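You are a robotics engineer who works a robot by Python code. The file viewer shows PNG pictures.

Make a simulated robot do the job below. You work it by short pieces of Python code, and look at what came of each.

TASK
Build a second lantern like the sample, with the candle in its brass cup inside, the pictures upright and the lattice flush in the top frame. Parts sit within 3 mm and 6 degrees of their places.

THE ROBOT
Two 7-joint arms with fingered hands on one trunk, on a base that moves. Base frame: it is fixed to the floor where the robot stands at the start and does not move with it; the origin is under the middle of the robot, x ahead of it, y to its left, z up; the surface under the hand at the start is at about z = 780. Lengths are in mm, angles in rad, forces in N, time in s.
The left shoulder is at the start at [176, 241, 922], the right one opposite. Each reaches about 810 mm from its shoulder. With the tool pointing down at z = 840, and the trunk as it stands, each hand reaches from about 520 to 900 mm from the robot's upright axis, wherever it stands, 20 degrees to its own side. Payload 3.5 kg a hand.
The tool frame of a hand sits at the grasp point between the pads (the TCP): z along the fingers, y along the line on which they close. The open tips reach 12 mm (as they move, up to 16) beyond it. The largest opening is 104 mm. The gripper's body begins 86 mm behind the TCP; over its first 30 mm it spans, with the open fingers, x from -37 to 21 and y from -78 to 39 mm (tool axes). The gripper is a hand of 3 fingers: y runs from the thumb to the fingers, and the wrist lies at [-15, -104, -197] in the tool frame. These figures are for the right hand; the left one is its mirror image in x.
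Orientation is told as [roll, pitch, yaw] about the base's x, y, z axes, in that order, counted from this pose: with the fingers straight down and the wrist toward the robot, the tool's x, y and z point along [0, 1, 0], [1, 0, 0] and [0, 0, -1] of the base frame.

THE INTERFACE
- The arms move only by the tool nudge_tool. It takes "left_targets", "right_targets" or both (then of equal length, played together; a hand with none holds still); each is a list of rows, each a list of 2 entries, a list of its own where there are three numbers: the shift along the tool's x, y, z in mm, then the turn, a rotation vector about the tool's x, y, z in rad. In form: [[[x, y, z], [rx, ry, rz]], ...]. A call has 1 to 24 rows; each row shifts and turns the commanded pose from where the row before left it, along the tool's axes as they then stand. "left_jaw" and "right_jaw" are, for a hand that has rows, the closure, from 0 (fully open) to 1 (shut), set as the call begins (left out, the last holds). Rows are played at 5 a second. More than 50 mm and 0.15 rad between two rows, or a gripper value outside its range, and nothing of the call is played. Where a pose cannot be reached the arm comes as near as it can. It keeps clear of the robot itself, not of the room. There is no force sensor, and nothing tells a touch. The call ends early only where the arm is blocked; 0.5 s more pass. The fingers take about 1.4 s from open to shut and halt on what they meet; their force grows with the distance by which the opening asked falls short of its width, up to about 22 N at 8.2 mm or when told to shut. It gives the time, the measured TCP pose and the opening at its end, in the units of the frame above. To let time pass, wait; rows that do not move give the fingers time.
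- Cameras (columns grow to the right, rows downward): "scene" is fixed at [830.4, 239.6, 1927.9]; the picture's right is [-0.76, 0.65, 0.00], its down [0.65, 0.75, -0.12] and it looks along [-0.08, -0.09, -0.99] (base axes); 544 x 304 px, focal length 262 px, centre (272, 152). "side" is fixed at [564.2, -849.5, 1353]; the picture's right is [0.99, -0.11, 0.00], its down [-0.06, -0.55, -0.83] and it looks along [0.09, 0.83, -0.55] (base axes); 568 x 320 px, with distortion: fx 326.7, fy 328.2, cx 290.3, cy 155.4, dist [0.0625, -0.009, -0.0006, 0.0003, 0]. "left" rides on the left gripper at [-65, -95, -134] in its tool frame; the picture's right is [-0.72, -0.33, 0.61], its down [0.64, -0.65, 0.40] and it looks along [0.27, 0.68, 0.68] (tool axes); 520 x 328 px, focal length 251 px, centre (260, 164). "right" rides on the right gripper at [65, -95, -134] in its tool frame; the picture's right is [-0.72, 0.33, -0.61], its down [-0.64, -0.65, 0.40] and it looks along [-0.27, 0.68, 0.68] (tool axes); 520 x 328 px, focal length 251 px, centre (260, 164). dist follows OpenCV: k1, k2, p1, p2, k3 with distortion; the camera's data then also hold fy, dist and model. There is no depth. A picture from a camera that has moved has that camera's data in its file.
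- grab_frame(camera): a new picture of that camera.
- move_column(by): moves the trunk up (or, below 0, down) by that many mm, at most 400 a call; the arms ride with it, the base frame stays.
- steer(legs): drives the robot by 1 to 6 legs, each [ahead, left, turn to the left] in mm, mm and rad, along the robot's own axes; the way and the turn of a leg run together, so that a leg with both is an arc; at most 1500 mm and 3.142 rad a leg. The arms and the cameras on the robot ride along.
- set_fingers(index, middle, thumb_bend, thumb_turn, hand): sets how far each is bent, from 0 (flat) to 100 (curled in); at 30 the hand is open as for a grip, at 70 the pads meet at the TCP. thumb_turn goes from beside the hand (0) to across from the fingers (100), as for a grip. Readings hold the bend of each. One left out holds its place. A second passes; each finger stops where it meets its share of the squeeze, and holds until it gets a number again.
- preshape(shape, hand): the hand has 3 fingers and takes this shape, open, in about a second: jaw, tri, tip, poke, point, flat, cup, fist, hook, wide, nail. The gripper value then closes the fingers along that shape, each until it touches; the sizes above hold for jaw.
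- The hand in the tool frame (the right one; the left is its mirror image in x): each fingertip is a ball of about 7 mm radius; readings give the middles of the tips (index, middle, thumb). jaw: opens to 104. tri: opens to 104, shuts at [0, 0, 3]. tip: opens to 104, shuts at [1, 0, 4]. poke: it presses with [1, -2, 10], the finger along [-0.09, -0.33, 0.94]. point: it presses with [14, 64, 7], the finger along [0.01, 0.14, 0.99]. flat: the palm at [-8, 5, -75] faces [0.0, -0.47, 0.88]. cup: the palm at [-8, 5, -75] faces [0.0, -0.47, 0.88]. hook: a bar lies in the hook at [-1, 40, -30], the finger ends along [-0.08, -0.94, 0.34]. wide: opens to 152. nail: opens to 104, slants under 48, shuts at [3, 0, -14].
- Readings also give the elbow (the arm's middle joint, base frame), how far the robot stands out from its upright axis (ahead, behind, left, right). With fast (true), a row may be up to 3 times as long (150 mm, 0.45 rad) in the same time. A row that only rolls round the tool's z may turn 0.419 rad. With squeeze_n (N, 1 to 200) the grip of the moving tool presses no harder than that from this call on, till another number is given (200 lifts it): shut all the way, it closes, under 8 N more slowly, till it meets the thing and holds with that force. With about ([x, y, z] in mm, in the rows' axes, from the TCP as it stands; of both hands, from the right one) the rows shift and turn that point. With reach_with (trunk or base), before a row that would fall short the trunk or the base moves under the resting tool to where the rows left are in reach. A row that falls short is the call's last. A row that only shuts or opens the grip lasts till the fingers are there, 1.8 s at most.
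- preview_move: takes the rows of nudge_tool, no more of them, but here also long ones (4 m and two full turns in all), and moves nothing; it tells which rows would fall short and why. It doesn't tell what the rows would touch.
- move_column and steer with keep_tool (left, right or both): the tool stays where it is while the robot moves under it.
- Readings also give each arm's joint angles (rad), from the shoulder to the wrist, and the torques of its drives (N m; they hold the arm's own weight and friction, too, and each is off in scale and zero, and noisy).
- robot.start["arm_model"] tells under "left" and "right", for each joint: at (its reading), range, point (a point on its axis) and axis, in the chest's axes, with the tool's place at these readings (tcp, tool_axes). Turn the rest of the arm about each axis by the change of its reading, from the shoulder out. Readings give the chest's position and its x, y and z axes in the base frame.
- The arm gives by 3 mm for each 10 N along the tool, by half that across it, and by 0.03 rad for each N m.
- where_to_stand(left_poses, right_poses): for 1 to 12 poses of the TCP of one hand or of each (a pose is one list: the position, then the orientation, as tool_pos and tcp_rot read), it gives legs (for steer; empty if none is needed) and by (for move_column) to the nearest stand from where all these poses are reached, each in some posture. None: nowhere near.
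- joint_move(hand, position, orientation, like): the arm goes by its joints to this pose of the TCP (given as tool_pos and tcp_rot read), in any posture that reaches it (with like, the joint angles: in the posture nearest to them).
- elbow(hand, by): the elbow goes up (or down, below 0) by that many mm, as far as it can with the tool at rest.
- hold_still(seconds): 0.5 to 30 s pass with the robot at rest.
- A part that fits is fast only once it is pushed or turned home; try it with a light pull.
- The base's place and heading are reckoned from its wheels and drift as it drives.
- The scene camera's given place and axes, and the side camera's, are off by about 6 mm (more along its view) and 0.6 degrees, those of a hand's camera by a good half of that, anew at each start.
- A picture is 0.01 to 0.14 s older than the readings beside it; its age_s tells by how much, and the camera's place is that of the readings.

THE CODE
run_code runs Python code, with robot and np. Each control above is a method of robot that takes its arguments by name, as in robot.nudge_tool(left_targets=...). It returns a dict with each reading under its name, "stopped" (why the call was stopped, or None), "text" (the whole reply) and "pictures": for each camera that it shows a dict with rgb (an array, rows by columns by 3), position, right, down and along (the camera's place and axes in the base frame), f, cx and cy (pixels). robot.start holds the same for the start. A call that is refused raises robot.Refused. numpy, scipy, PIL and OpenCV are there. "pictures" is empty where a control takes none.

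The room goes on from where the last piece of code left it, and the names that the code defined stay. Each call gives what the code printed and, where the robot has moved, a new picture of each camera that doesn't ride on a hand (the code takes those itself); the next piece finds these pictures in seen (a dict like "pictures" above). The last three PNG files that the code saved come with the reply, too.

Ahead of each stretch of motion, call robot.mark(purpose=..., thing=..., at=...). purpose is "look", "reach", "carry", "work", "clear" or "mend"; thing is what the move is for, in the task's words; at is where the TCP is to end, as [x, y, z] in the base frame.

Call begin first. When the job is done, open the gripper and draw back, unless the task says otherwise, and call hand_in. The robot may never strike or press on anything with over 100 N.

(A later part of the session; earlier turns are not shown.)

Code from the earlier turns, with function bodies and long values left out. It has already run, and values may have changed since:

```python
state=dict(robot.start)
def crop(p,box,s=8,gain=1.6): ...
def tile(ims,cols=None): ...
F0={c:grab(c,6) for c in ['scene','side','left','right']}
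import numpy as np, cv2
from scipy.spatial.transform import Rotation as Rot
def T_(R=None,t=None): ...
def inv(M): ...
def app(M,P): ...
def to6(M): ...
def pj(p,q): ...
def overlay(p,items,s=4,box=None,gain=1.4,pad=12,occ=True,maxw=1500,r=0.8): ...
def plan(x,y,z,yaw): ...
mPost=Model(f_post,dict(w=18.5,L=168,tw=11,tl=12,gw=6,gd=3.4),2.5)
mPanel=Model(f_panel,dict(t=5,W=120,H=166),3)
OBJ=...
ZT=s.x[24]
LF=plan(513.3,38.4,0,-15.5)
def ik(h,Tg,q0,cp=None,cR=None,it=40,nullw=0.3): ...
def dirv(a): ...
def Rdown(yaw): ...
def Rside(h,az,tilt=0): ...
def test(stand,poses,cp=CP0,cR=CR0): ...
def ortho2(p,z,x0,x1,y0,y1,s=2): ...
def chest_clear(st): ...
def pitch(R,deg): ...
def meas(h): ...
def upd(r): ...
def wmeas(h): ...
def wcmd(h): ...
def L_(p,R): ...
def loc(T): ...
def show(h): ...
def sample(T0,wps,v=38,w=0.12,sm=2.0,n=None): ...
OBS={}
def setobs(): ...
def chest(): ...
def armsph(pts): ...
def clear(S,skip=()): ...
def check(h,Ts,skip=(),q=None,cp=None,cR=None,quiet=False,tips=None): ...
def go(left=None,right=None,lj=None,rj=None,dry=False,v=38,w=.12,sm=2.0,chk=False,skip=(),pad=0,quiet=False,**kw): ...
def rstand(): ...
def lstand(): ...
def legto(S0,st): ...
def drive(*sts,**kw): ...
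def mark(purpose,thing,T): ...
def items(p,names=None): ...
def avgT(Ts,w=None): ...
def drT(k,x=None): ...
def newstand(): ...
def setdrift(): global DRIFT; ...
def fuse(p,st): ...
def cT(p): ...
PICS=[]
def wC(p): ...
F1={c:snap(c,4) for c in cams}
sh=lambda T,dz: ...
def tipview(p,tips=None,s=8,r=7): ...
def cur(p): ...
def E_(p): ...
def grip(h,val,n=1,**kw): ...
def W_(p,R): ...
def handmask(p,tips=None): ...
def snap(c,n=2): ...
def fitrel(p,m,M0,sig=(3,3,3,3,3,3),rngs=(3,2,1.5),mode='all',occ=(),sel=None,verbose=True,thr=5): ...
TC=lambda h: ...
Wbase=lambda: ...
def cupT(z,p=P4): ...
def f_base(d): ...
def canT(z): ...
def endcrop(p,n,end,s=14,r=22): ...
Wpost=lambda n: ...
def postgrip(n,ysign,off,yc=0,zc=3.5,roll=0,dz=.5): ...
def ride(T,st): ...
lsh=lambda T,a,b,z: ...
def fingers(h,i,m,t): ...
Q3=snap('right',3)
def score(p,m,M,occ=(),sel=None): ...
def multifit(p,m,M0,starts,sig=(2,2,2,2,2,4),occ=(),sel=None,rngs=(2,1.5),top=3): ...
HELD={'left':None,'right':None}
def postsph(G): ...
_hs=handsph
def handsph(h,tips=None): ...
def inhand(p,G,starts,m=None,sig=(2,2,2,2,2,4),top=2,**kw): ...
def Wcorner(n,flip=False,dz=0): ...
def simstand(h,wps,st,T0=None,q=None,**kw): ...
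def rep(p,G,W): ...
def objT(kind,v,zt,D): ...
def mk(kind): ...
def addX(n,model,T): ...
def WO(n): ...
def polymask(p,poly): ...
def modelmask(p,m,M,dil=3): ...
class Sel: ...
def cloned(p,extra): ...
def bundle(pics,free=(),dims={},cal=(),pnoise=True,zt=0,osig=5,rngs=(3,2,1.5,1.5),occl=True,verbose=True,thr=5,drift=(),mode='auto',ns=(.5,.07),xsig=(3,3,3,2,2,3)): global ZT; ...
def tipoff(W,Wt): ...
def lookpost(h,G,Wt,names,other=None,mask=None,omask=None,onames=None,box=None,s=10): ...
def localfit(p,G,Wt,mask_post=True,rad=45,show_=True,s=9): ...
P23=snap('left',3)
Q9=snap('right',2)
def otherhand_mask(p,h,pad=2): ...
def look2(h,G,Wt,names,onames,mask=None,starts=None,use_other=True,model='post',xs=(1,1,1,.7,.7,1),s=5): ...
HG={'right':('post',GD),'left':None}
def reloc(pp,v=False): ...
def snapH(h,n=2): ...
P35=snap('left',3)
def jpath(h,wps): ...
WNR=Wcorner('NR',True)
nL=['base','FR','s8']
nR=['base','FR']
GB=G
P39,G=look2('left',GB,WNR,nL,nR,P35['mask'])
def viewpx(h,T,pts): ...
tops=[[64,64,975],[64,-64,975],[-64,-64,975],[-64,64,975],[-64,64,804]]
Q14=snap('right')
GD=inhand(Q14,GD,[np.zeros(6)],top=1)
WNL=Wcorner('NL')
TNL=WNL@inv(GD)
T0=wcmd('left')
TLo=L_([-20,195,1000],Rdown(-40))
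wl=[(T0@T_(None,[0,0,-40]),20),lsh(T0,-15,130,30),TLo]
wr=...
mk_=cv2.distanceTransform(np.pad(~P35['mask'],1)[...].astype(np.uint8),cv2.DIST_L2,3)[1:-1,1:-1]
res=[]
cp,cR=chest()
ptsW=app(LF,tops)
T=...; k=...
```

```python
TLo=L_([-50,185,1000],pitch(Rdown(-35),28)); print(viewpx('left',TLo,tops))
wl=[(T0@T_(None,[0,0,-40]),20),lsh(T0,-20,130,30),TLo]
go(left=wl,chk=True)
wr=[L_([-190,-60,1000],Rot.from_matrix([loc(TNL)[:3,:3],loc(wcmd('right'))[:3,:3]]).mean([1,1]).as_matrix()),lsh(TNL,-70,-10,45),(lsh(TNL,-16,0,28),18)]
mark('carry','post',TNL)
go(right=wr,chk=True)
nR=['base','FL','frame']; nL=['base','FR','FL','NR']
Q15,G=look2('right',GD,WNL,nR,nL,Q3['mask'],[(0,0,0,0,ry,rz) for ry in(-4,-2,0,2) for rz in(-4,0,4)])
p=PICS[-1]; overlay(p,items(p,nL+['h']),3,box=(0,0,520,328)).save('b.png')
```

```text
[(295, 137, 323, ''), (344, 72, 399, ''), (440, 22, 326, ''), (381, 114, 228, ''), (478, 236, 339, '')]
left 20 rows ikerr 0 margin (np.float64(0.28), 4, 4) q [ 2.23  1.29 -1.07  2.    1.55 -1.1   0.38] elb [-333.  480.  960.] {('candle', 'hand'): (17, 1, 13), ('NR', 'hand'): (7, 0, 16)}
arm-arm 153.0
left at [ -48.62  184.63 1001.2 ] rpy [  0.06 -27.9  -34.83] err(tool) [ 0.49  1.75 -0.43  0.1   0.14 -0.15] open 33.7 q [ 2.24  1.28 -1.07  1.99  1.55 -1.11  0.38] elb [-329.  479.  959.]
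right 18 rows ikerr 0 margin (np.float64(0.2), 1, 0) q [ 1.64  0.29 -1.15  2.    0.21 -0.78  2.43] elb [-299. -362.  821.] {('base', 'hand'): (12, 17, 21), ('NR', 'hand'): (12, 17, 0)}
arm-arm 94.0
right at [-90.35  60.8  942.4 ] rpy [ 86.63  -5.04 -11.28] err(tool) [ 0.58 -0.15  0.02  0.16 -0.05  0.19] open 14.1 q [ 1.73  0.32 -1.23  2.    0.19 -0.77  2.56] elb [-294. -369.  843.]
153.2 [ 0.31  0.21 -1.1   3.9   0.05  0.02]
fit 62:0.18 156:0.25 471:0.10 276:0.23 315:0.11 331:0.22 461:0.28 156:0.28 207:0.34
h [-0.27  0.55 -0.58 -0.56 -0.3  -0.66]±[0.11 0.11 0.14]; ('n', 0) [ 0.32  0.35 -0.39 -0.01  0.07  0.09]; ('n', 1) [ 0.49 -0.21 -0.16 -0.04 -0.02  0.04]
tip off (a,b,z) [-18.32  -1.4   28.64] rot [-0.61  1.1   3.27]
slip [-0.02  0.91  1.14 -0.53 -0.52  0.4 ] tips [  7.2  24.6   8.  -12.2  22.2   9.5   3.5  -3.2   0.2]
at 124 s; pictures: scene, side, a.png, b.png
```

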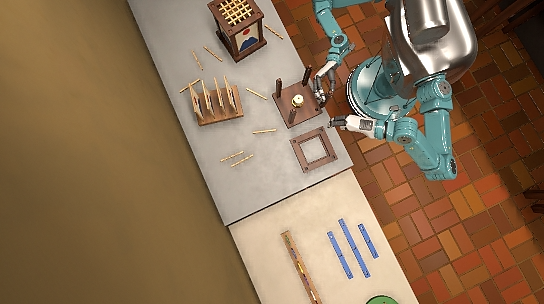

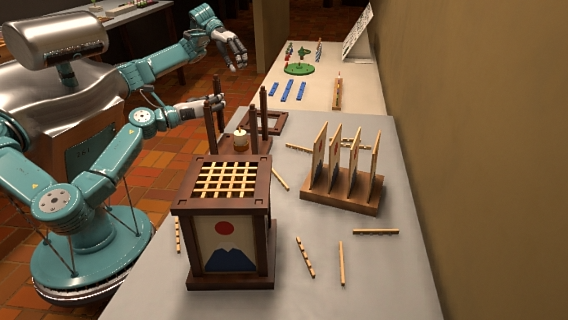

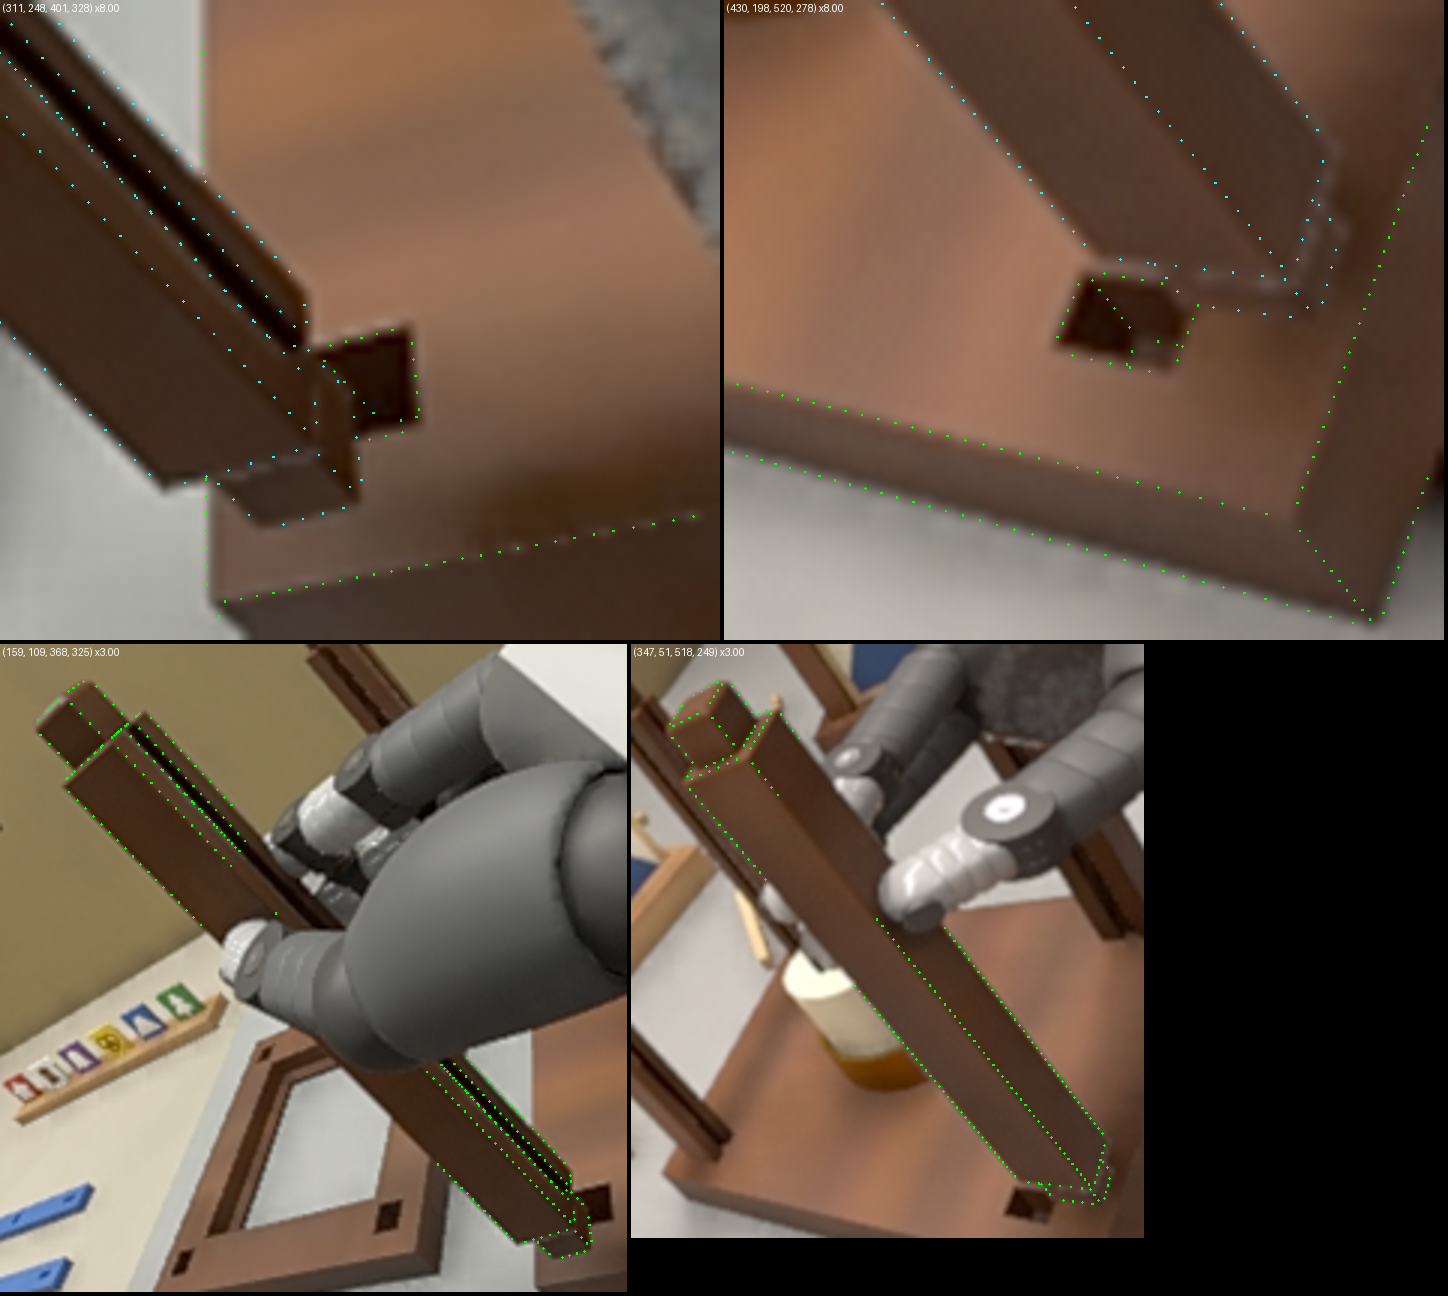

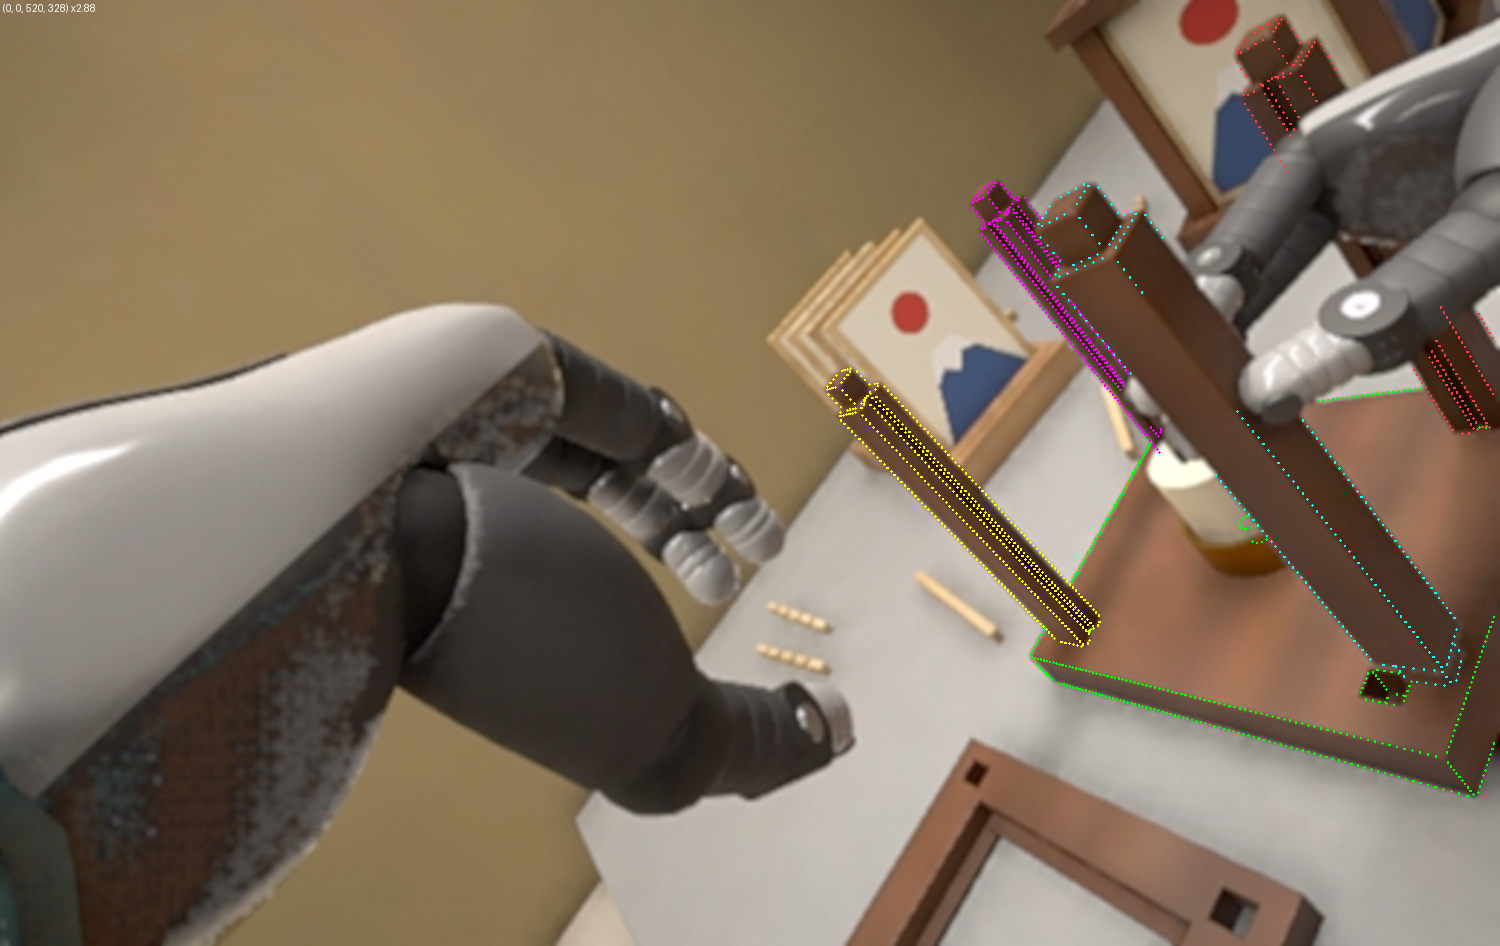

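```python
GD=G; HELD['right']=postsph(GD); HG['right']=('post',GD); TNL=WNL@inv(GD); E=E_(Q15)
go(right=[(E@lsh(TNL,-1,0,22),7),(E@sh(TNL,16.5),3)],sm=1,chk=True)
Q16,G=look2('right',GD,WNL,nR,nL,Q3['mask']); localfit(Q16,G,WNL,show_=False)
p=PICS[-1]; M=items(p,['NR'])[0][1]; fitrel(p,mPost,M,(.3,.3,.3,1,1,1))
overlay(p,items(p,['NR']),6,box=(400,0,520,160)).save('b.png')
```

```text
right 5 rows ikerr 0 margin (np.float64(0.47), 7, 0) q [ 1.59  0.25 -1.15  1.96  0.1  -0.79  2.46] elb [-300. -351.  806.] {('base', 'hand'): (0, 4, 21), ('NR', 'hand'): (7, 4, 0), ('table', 'hand'): (23, 4, 21)}
arm-arm 89.0
right at [-74.69  59.71 930.3 ] rpy [ 87.55  -6.07 -14.83] err(tool) [ 0.66  0.09 -1.77 -0.04 -0.02  0.1 ] open 14.1 q [ 1.68  0.29 -1.24  1.97  0.07 -0.79  2.59] elb [-295. -363.  829.]
fit 39:0.22 175:0.19 480:0.08 268:0.24 293:0.10 157:0.24 461:0.26 162:0.22 210:0.32
h [ 0.3  -0.24 -0.25 -0.11 -0.02 -0.32]±[0.1  0.11 0.14]; ('n', 0) [ 0.07  0.06 -0.28 -0.03  0.09  0.02]; ('n', 1) [ 0.62 -0.02  0.01 -0.01 -0.01  0.06]
tip off (a,b,z) [ 0.47 -0.9  17.2 ] rot [-0.02 -0.14 -0.33]
slip [ 0.03  0.02  0.08 -0.26 -0.02  0.05] tips [  7.2  24.6   8.  -12.2  22.2   9.5   3.5  -3.2   0.2]
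local tip off [-0.43 -0.94 17.1 ]  global [ 0.47 -0.9  17.2 ] post shift [ 0.23 -0.13 -0.04 -0.16  0.04  0.22]
fit 165:0.20
d [-0.13  0.04 -0.3  -0.07 -0.07 -0.06] sd [0.25 0.14 0.19 0.15 0.28 0.61]
at 126 s; pictures: scene, side, a.png, b.png
```

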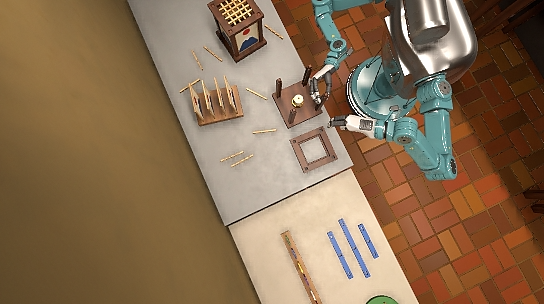

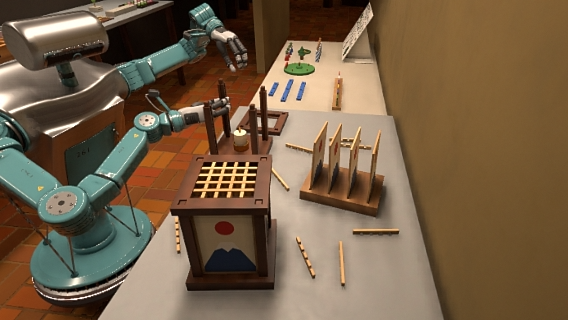

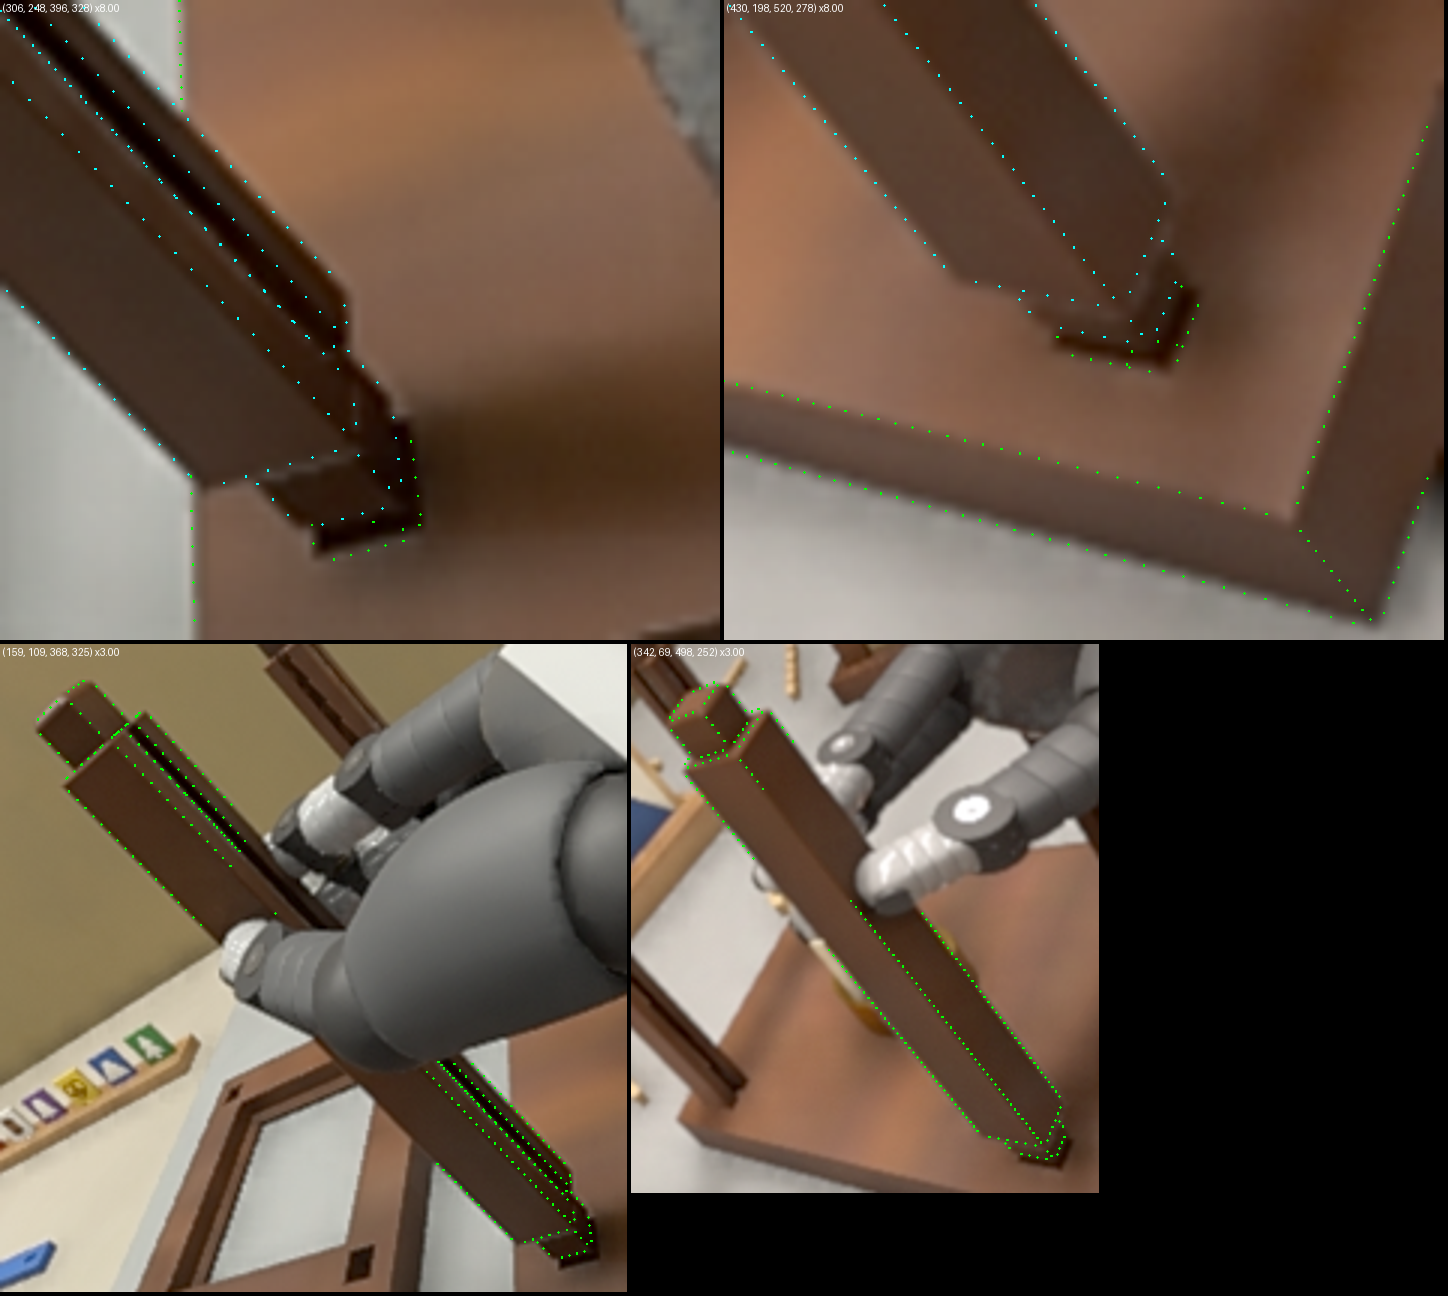

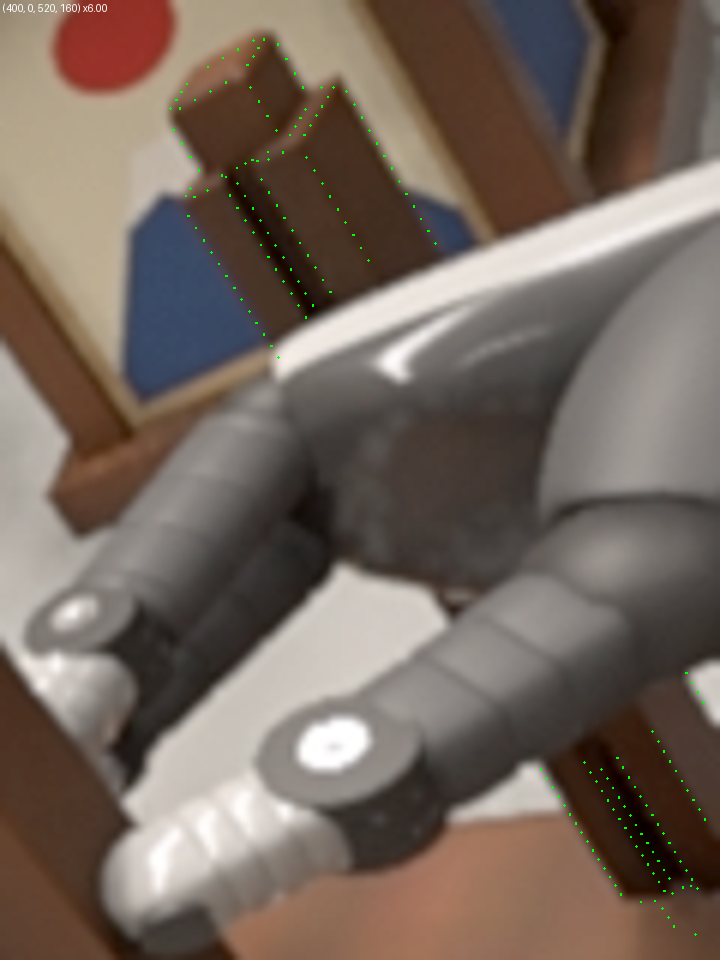

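```python
GD=G; T=wcmd('right'); go(right=[(lsh(T,0,.9,-1),1.4),(lsh(T,0,.9,-7.5),2.2)],sm=.5); print(state['right_joint torques'])
Q17,G=look2('right',GD,WNL,nR,nL,Q3['mask'])
```

```text
right at [-74.11  61.97 923.3 ] rpy [ 87.55  -6.07 -14.83] err(tool) [ 1.19  0.35 -0.33 -0.04 -0.02  0.1 ] open 14.1 q [ 1.66  0.29 -1.24  1.96  0.04 -0.78  2.59] elb [-297. -361.  825.]
[13.09, 0.25, 8.54, 2.34, -0.65, 0.44, -0.13]
fit 44:0.15 194:0.22 480:0.08 246:0.25 282:0.10 201:0.23 463:0.25 156:0.18 197:0.23
h [ 0.84 -0.67 -0.68 -0.32 -0.26 -0.38]±[0.09 0.1  0.15]; ('n', 0) [ 0.55  0.35 -0.84 -0.02  0.12  0.04]; ('n', 1) [ 0.55 -0.16  0.05 -0.02 -0.    0.06]
tip off (a,b,z) [ 0.47 -0.17  8.97] rot [-0.23  0.12 -0.69]
slip [ 0.08  0.13  0.21 -0.26 -0.31  0.17] tips [  7.2  24.6   8.  -12.2  22.2   9.5   3.5  -3.2   0.2]
at 127 s; pictures: scene, side, a.png
```

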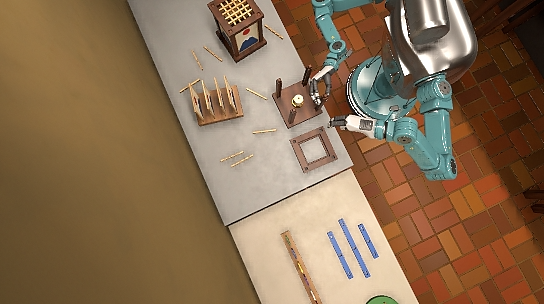

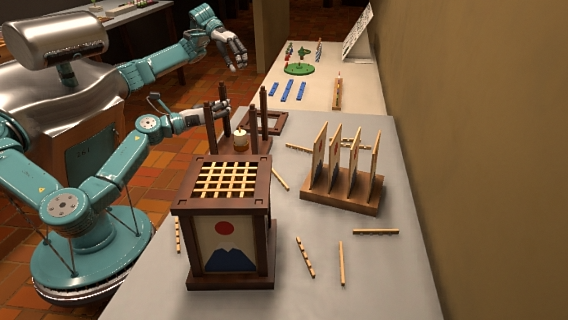

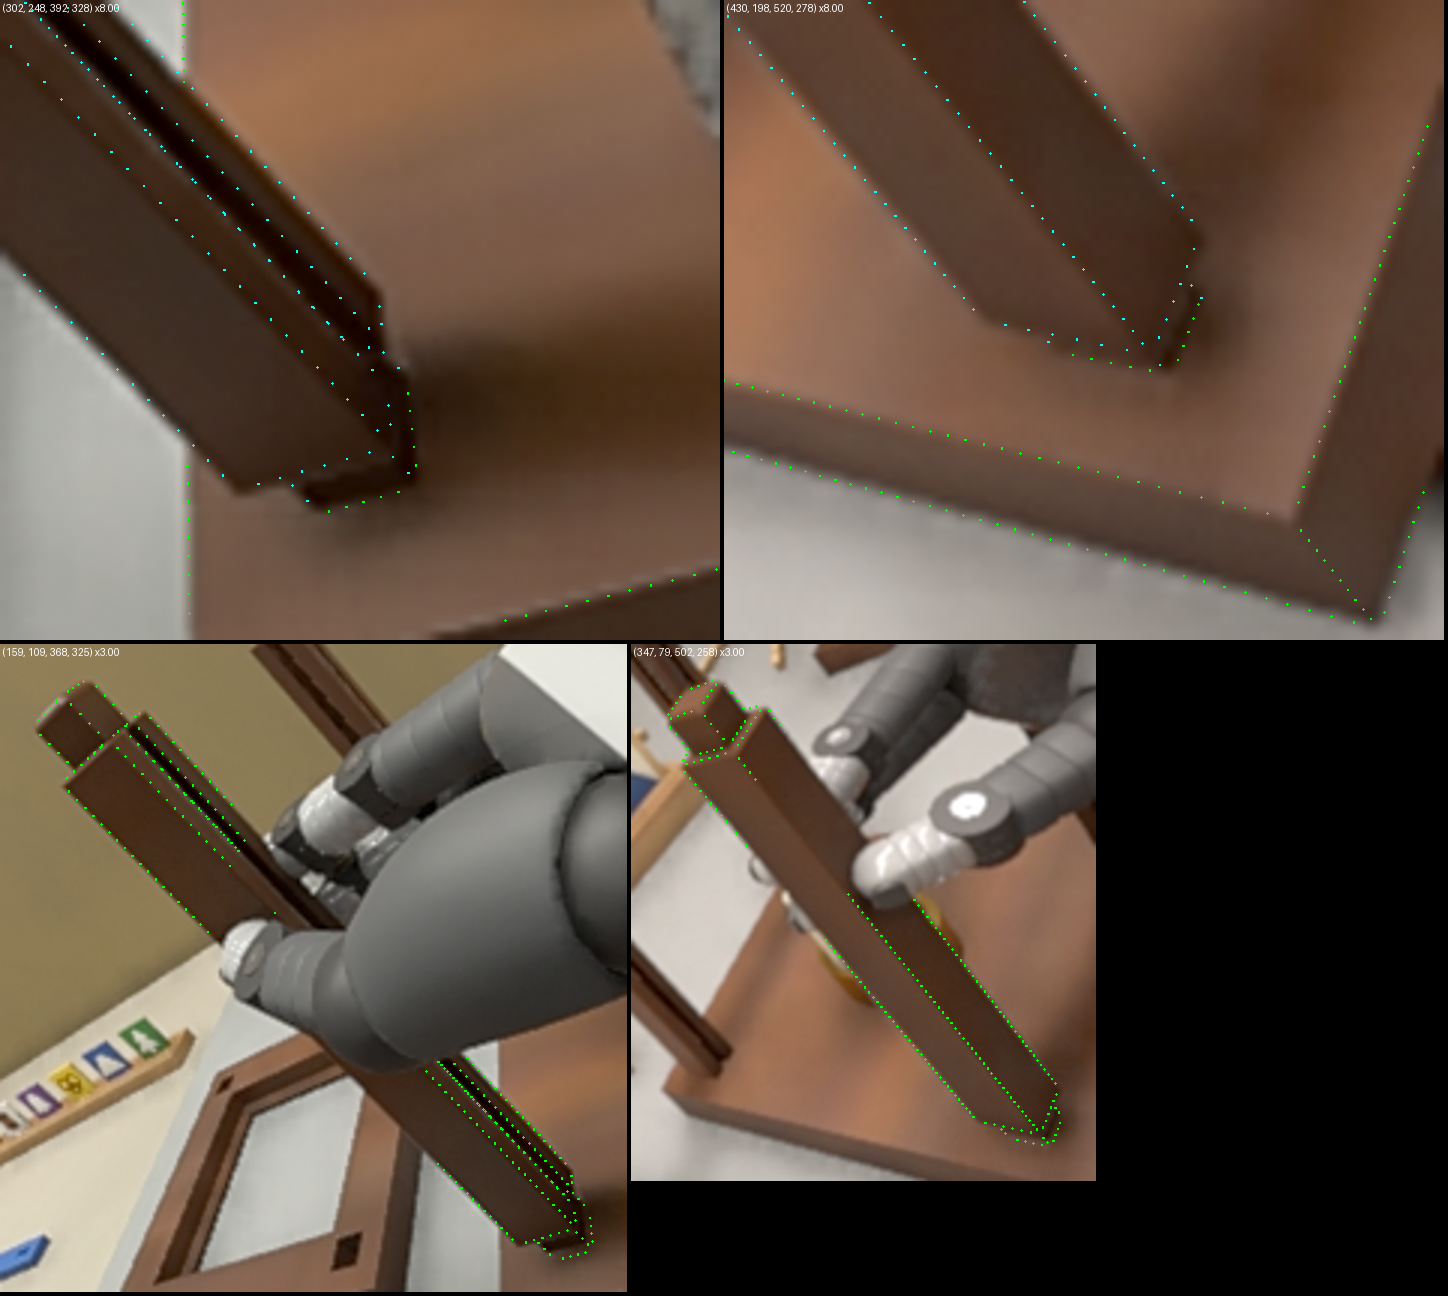

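```python
go(right=[sh(wcmd('right'),-11)],v=4,sm=1,quiet=True)
mark('clear','post',sh(wcmd('right'),100))
fingers('right',45,45,64); HELD['right']=None; HG['right']=None
addX('NL','post',WNL); OBS['NL']=(WNL,[9,9,98])
P40=snap('left',3); P40['mask']|=otherhand_mask(P40,'right')
bundle([(P40,['base','FR','FL','NR','NL'])],free=['NL','NR'],xsig=(.4,.4,.4,1,1,2))
def f_panel(d):
    t,W,H,b,e=d['t']/2,d['W']/2,d['H'],d['b'],d['e']
    return [(1,-t,t,-W,W,0,H),(-1,t-e,t+1,-W+b,W-b,b,H-b),(-1,-t-1,-t+e,-W+b,W-b,b,H-b)],[]
mPanel.fn=f_panel; mPanel.dims.update(t=3.3,b=7,e=.05,W=116,H=168); mPanel.build()
for n in('p1','p2','p3','p4'):
    v=OBJ[n][1]; addX(n,'panel',plan(v[0],v[1],ZT+v[3]+165.7-168,v[2]))
OCC=('rack','sframe','base','X:cup:cupI','X:candle:candleI')
PN=['p1','p2','p3','p4']
tile([overlay(p,items(p,PN+['rack']),s) for p,s in((F1['right'],3.2),(P23,2.5),(Q9,3),(F0['right'],3.5))],2).save('a.png')
```

```text
tips [  6.   40.1   4.  -11.3  40.4   3.6   0.1 -16.1   3.4] [44.0, 45.0, 65.0, 100.0] 41.4
fit 290:0.10 263:0.22 462:0.25 149:0.20 206:0.13
NL [ 0.37  0.16  0.43 -0.12  0.25 -2.54]±[0.23 0.22 0.26]; NR [-0.09  0.03 -0.26  0.08  0.33  0.46]±[0.36 0.24 0.31]
at 129 s; pictures: scene, side, a.png
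```

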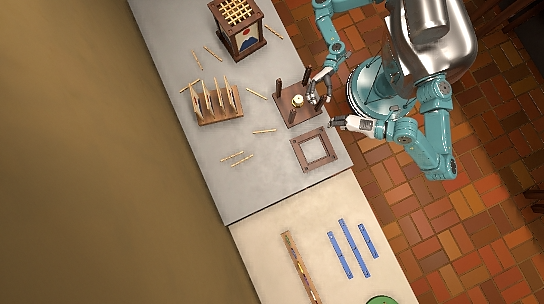

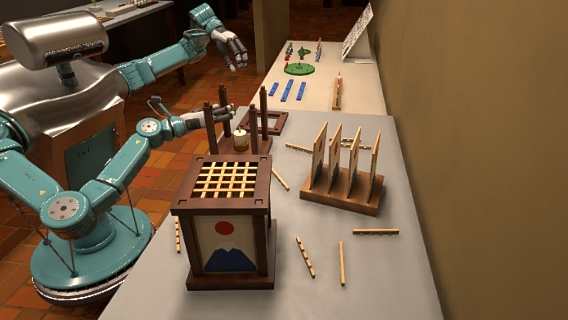

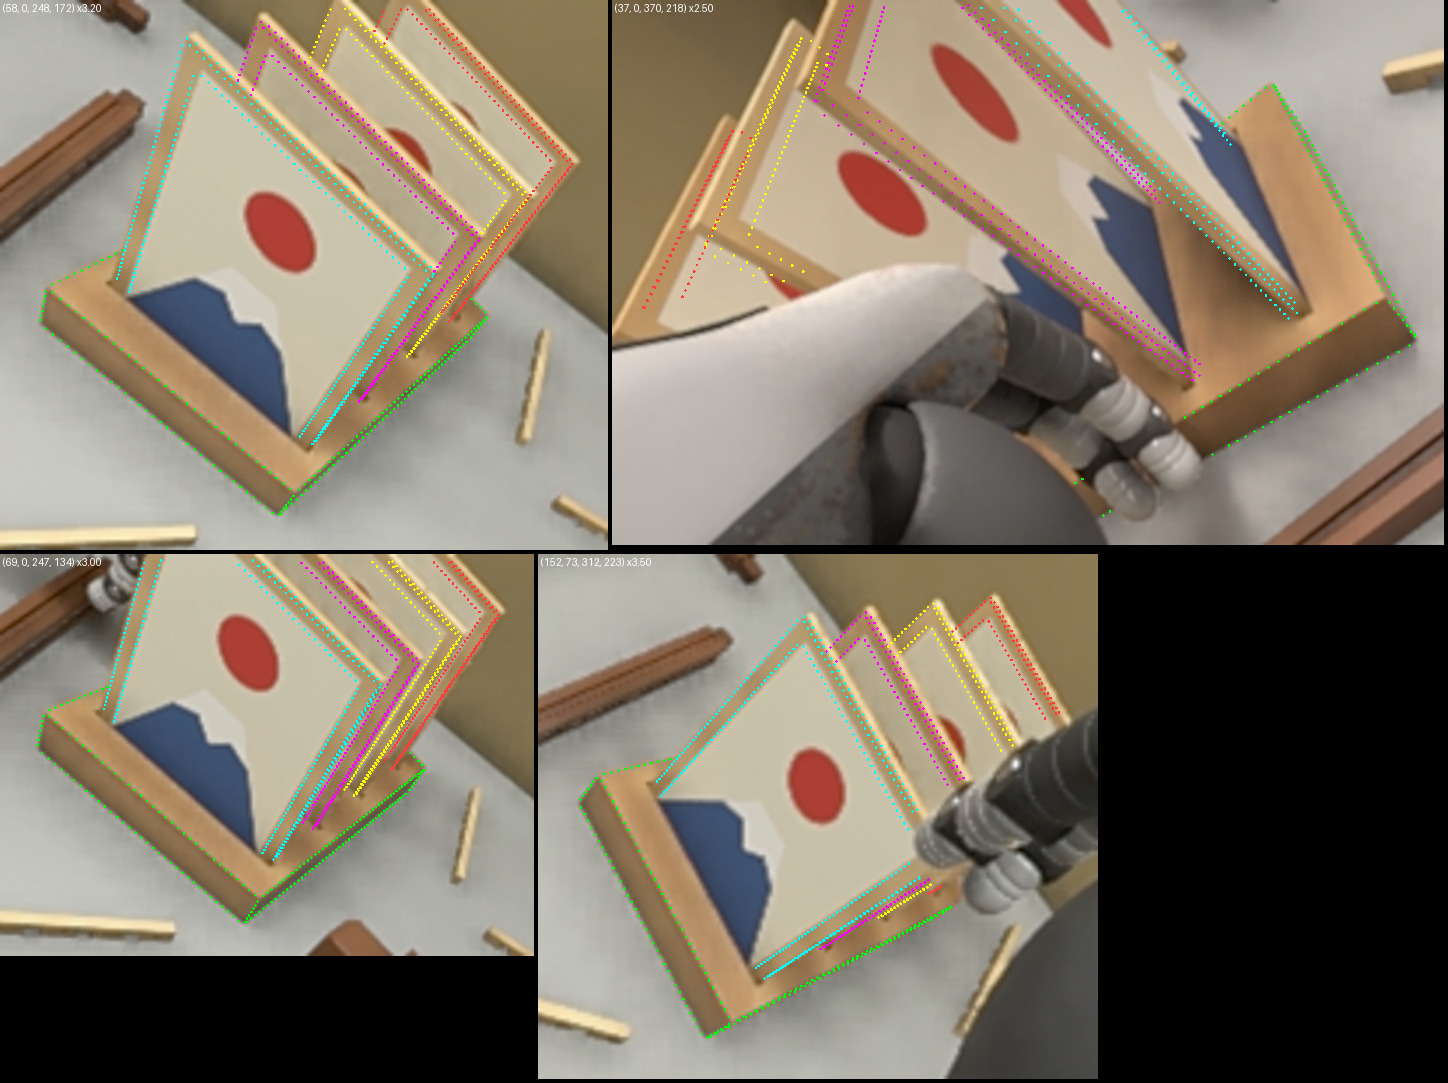

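```python
import inspect, time
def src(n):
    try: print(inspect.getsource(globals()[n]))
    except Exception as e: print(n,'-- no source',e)
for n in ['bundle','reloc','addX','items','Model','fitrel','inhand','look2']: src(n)
```

```text
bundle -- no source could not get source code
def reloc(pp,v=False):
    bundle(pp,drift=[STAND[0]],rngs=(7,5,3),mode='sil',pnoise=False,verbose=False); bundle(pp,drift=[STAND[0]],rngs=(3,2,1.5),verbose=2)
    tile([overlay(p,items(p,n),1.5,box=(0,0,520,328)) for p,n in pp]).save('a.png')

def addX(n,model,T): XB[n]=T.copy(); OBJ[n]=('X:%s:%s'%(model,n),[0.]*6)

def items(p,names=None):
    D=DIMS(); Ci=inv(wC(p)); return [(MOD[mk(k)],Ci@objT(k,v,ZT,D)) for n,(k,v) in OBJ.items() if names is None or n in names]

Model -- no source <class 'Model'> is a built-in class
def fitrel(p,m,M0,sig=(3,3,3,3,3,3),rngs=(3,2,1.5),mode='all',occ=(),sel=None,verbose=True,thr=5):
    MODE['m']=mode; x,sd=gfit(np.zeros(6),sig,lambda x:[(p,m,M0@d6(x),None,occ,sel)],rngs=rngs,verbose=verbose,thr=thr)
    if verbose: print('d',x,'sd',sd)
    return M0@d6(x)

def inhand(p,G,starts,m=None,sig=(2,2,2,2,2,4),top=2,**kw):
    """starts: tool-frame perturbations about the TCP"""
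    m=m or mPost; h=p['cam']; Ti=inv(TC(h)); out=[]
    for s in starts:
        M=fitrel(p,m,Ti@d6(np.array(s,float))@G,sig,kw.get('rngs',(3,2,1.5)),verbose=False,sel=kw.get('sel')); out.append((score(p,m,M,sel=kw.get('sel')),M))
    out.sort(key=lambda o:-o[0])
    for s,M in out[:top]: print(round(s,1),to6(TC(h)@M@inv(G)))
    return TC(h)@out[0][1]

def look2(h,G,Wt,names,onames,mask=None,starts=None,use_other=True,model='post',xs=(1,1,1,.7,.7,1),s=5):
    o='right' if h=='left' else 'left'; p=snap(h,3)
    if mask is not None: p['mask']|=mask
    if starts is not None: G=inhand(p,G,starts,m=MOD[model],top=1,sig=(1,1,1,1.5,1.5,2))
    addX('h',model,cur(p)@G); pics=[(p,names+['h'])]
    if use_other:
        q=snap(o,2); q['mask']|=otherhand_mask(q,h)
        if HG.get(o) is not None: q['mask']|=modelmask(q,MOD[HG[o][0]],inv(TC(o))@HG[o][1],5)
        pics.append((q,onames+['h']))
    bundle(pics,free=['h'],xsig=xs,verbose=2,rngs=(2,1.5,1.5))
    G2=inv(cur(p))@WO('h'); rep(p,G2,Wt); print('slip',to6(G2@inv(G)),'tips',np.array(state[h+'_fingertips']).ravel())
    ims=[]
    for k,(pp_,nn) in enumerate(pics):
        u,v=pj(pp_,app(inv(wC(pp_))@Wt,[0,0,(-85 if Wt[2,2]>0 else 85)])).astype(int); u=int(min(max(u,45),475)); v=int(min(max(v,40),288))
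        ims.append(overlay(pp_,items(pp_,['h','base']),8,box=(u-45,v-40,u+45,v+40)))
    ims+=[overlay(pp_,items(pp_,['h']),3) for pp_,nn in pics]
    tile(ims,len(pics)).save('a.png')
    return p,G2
at 129 s; pictures: none, as the robot has not moved
```

```python
pl=snap('left',2); pr=snap('right',2); ps=snap('scene',3); pd=snap('side',3)
tile([crop(pl,(0,0,520,328),1.5),crop(pr,(0,0,520,328),1.5)]).save('a.png')
crop(ps,(120,20,420,260),4.5).save('b.png')
crop(pd,(150,0,568,260),3.4).save('c.png')
print(mPanel.dims, mPanel.solid)
for n in ['p1','p2','p3','p4']: print(n,to6(loc(WO(n))), loc(WO(n))[:3,:3])
show('left'); show('right'); print(lstand()); print(state.keys())
```

```text
{'t': 3.3, 'W': 116, 'H': 168, 'b': 7, 'e': 0.05} [[ -1.65 -58.     0.     1.65 -51.   168.  ]
 [ -1.65 -51.     0.     1.65  58.     7.  ]
 [ -1.65 -51.   161.     1.65  58.   168.  ]
 [ -1.65  51.     7.     1.65  58.   168.  ]
 [ -1.6  -51.     7.     1.6   58.   168.  ]]
p1 [ 253.33 -124.    785.67    0.      0.    -11.41] [[ 0.98  0.2   0.  ]
 [-0.2   0.98  0.  ]
 [ 0.    0.    1.  ]]
p2 [ 293.87 -131.64  782.81    0.      0.    -11.58] [[ 0.98  0.2   0.  ]
 [-0.2   0.98  0.  ]
 [ 0.    0.    1.  ]]
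p3 [ 343.73 -140.54  782.59    0.      0.    -12.49] [[ 0.98  0.22  0.  ]
 [-0.22  0.98  0.  ]
 [ 0.    0.    1.  ]]
p4 [ 392.49 -150.81  783.07    0.      0.    -11.94] [[ 0.98  0.21  0.  ]
 [-0.21  0.98  0.  ]
 [ 0.    0.    1.  ]]
left at [ -48.38  184.18 1001.2 ] rpy [  0.06 -28.07 -34.77] err(tool) [ 0.26  2.15 -0.22 -0.07  0.16 -0.2 ] open 33.7 q [ 2.29  1.29 -1.13  1.99  1.55 -1.09  0.38] elb [-334.  482.  961.]
right at [-74.59  61.83 911.1 ] rpy [ 87.61  -6.13 -14.89] err(tool) [ 0.03 -0.2  -0.54 -0.1   0.04  0.05] open 41.4 q [ 1.62  0.29 -1.24  1.96  0.01 -0.76  2.58] elb [-302. -361.  815.]
[-696.28   11.3    -9.74]
dict_keys(['stopped', 'text', 'time_s', 'left_tool_pos', 'left_tcp_rot', 'left_opening', 'left_shape', 'left_bend', 'left_fingertips', 'left_joint angles', 'left_joint torques', 'left_elbow', 'right_tool_pos', 'right_tcp_rot', 'right_opening', 'right_shape', 'right_bend', 'right_fingertips', 'right_joint angles', 'right_joint torques', 'right_elbow', 'trunk travel left (down, up)', 'robot x, y, heading', 'stands out', 'chest position', 'chest axes', 'pictures', 'arm_model', "left joints allow a turn about the tool's z of", "right joints allow a turn about the tool's z of"])
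at 129 s; pictures: a.png, b.png, c.png
```

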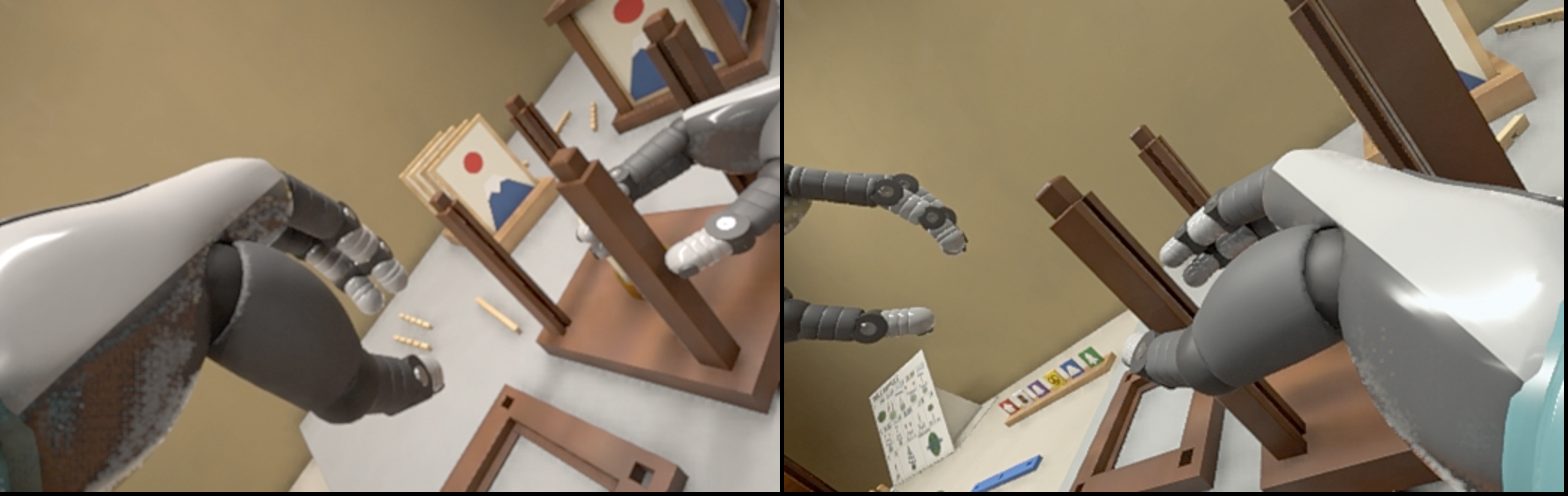

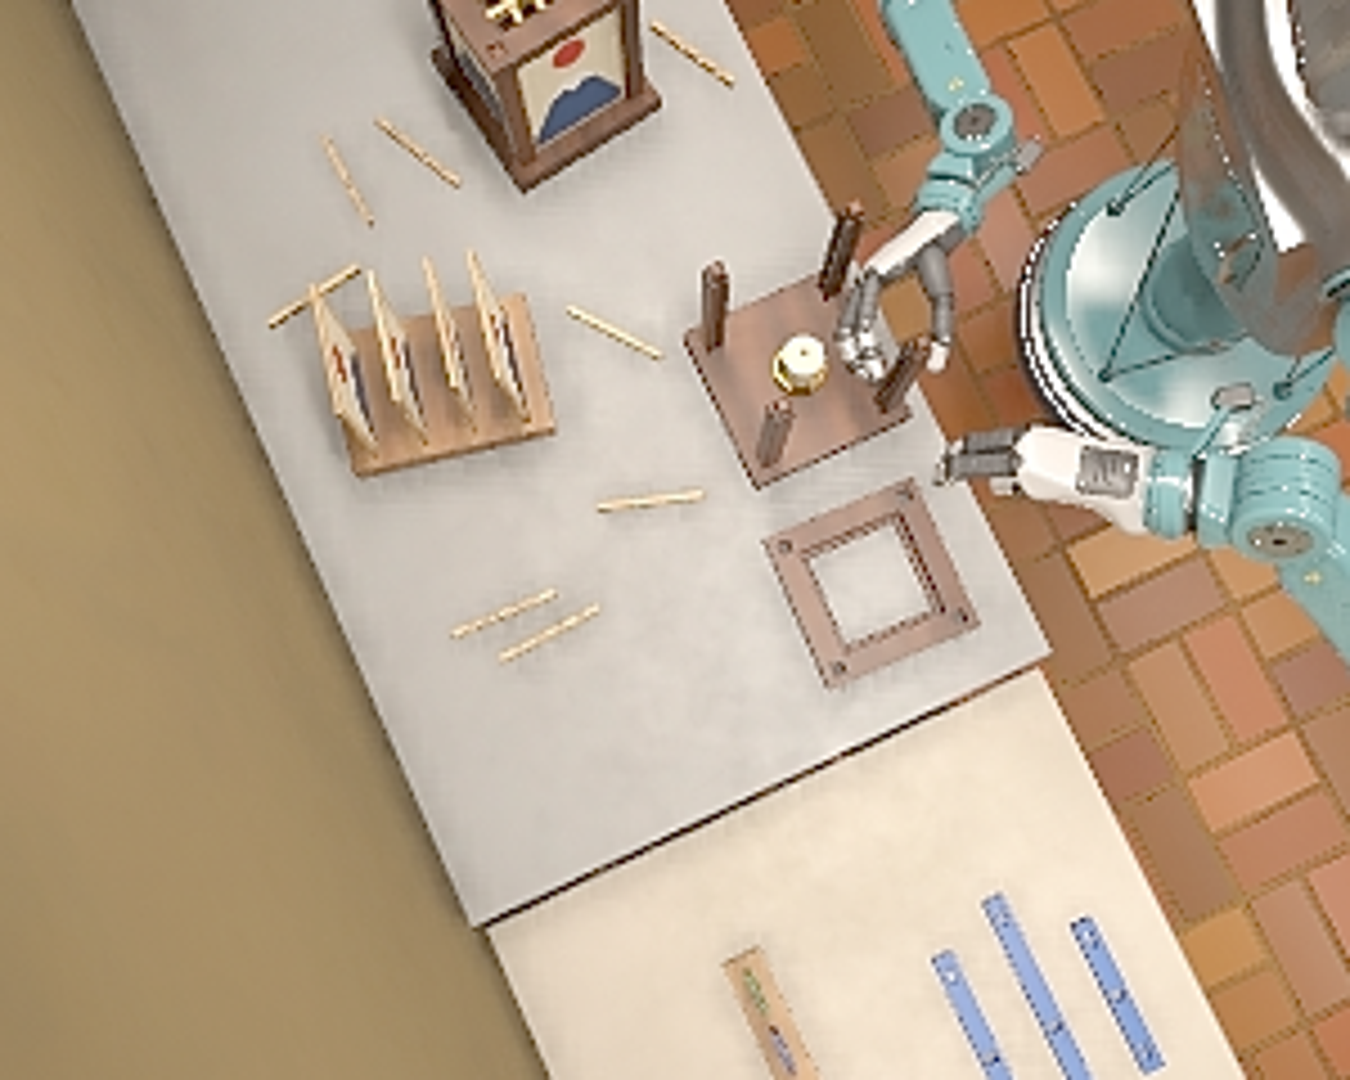

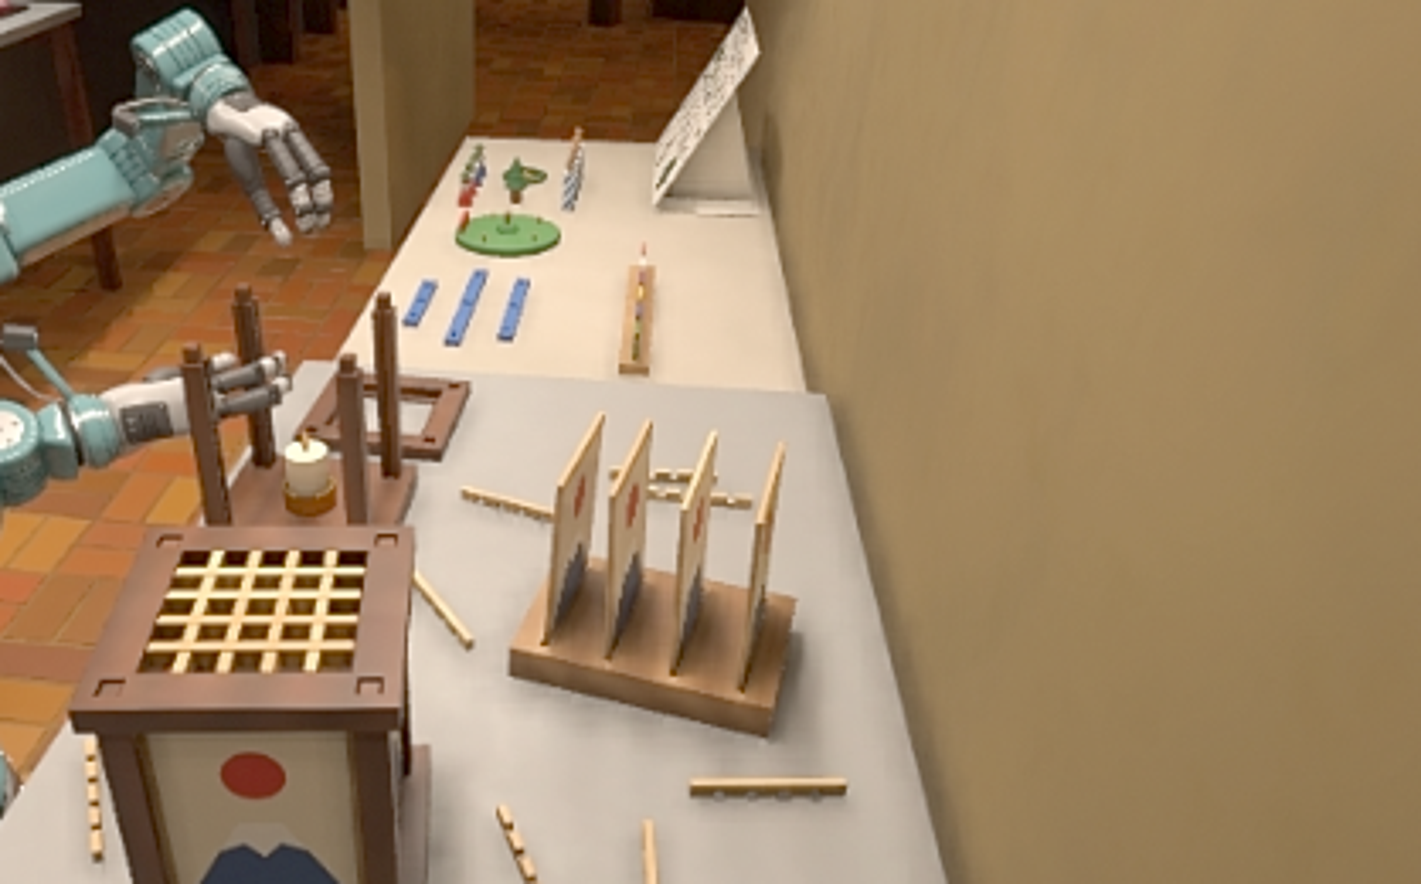

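View /tmp/a.png

```text
The path /tmp/a.png does not exist. Please provide a valid path.
```

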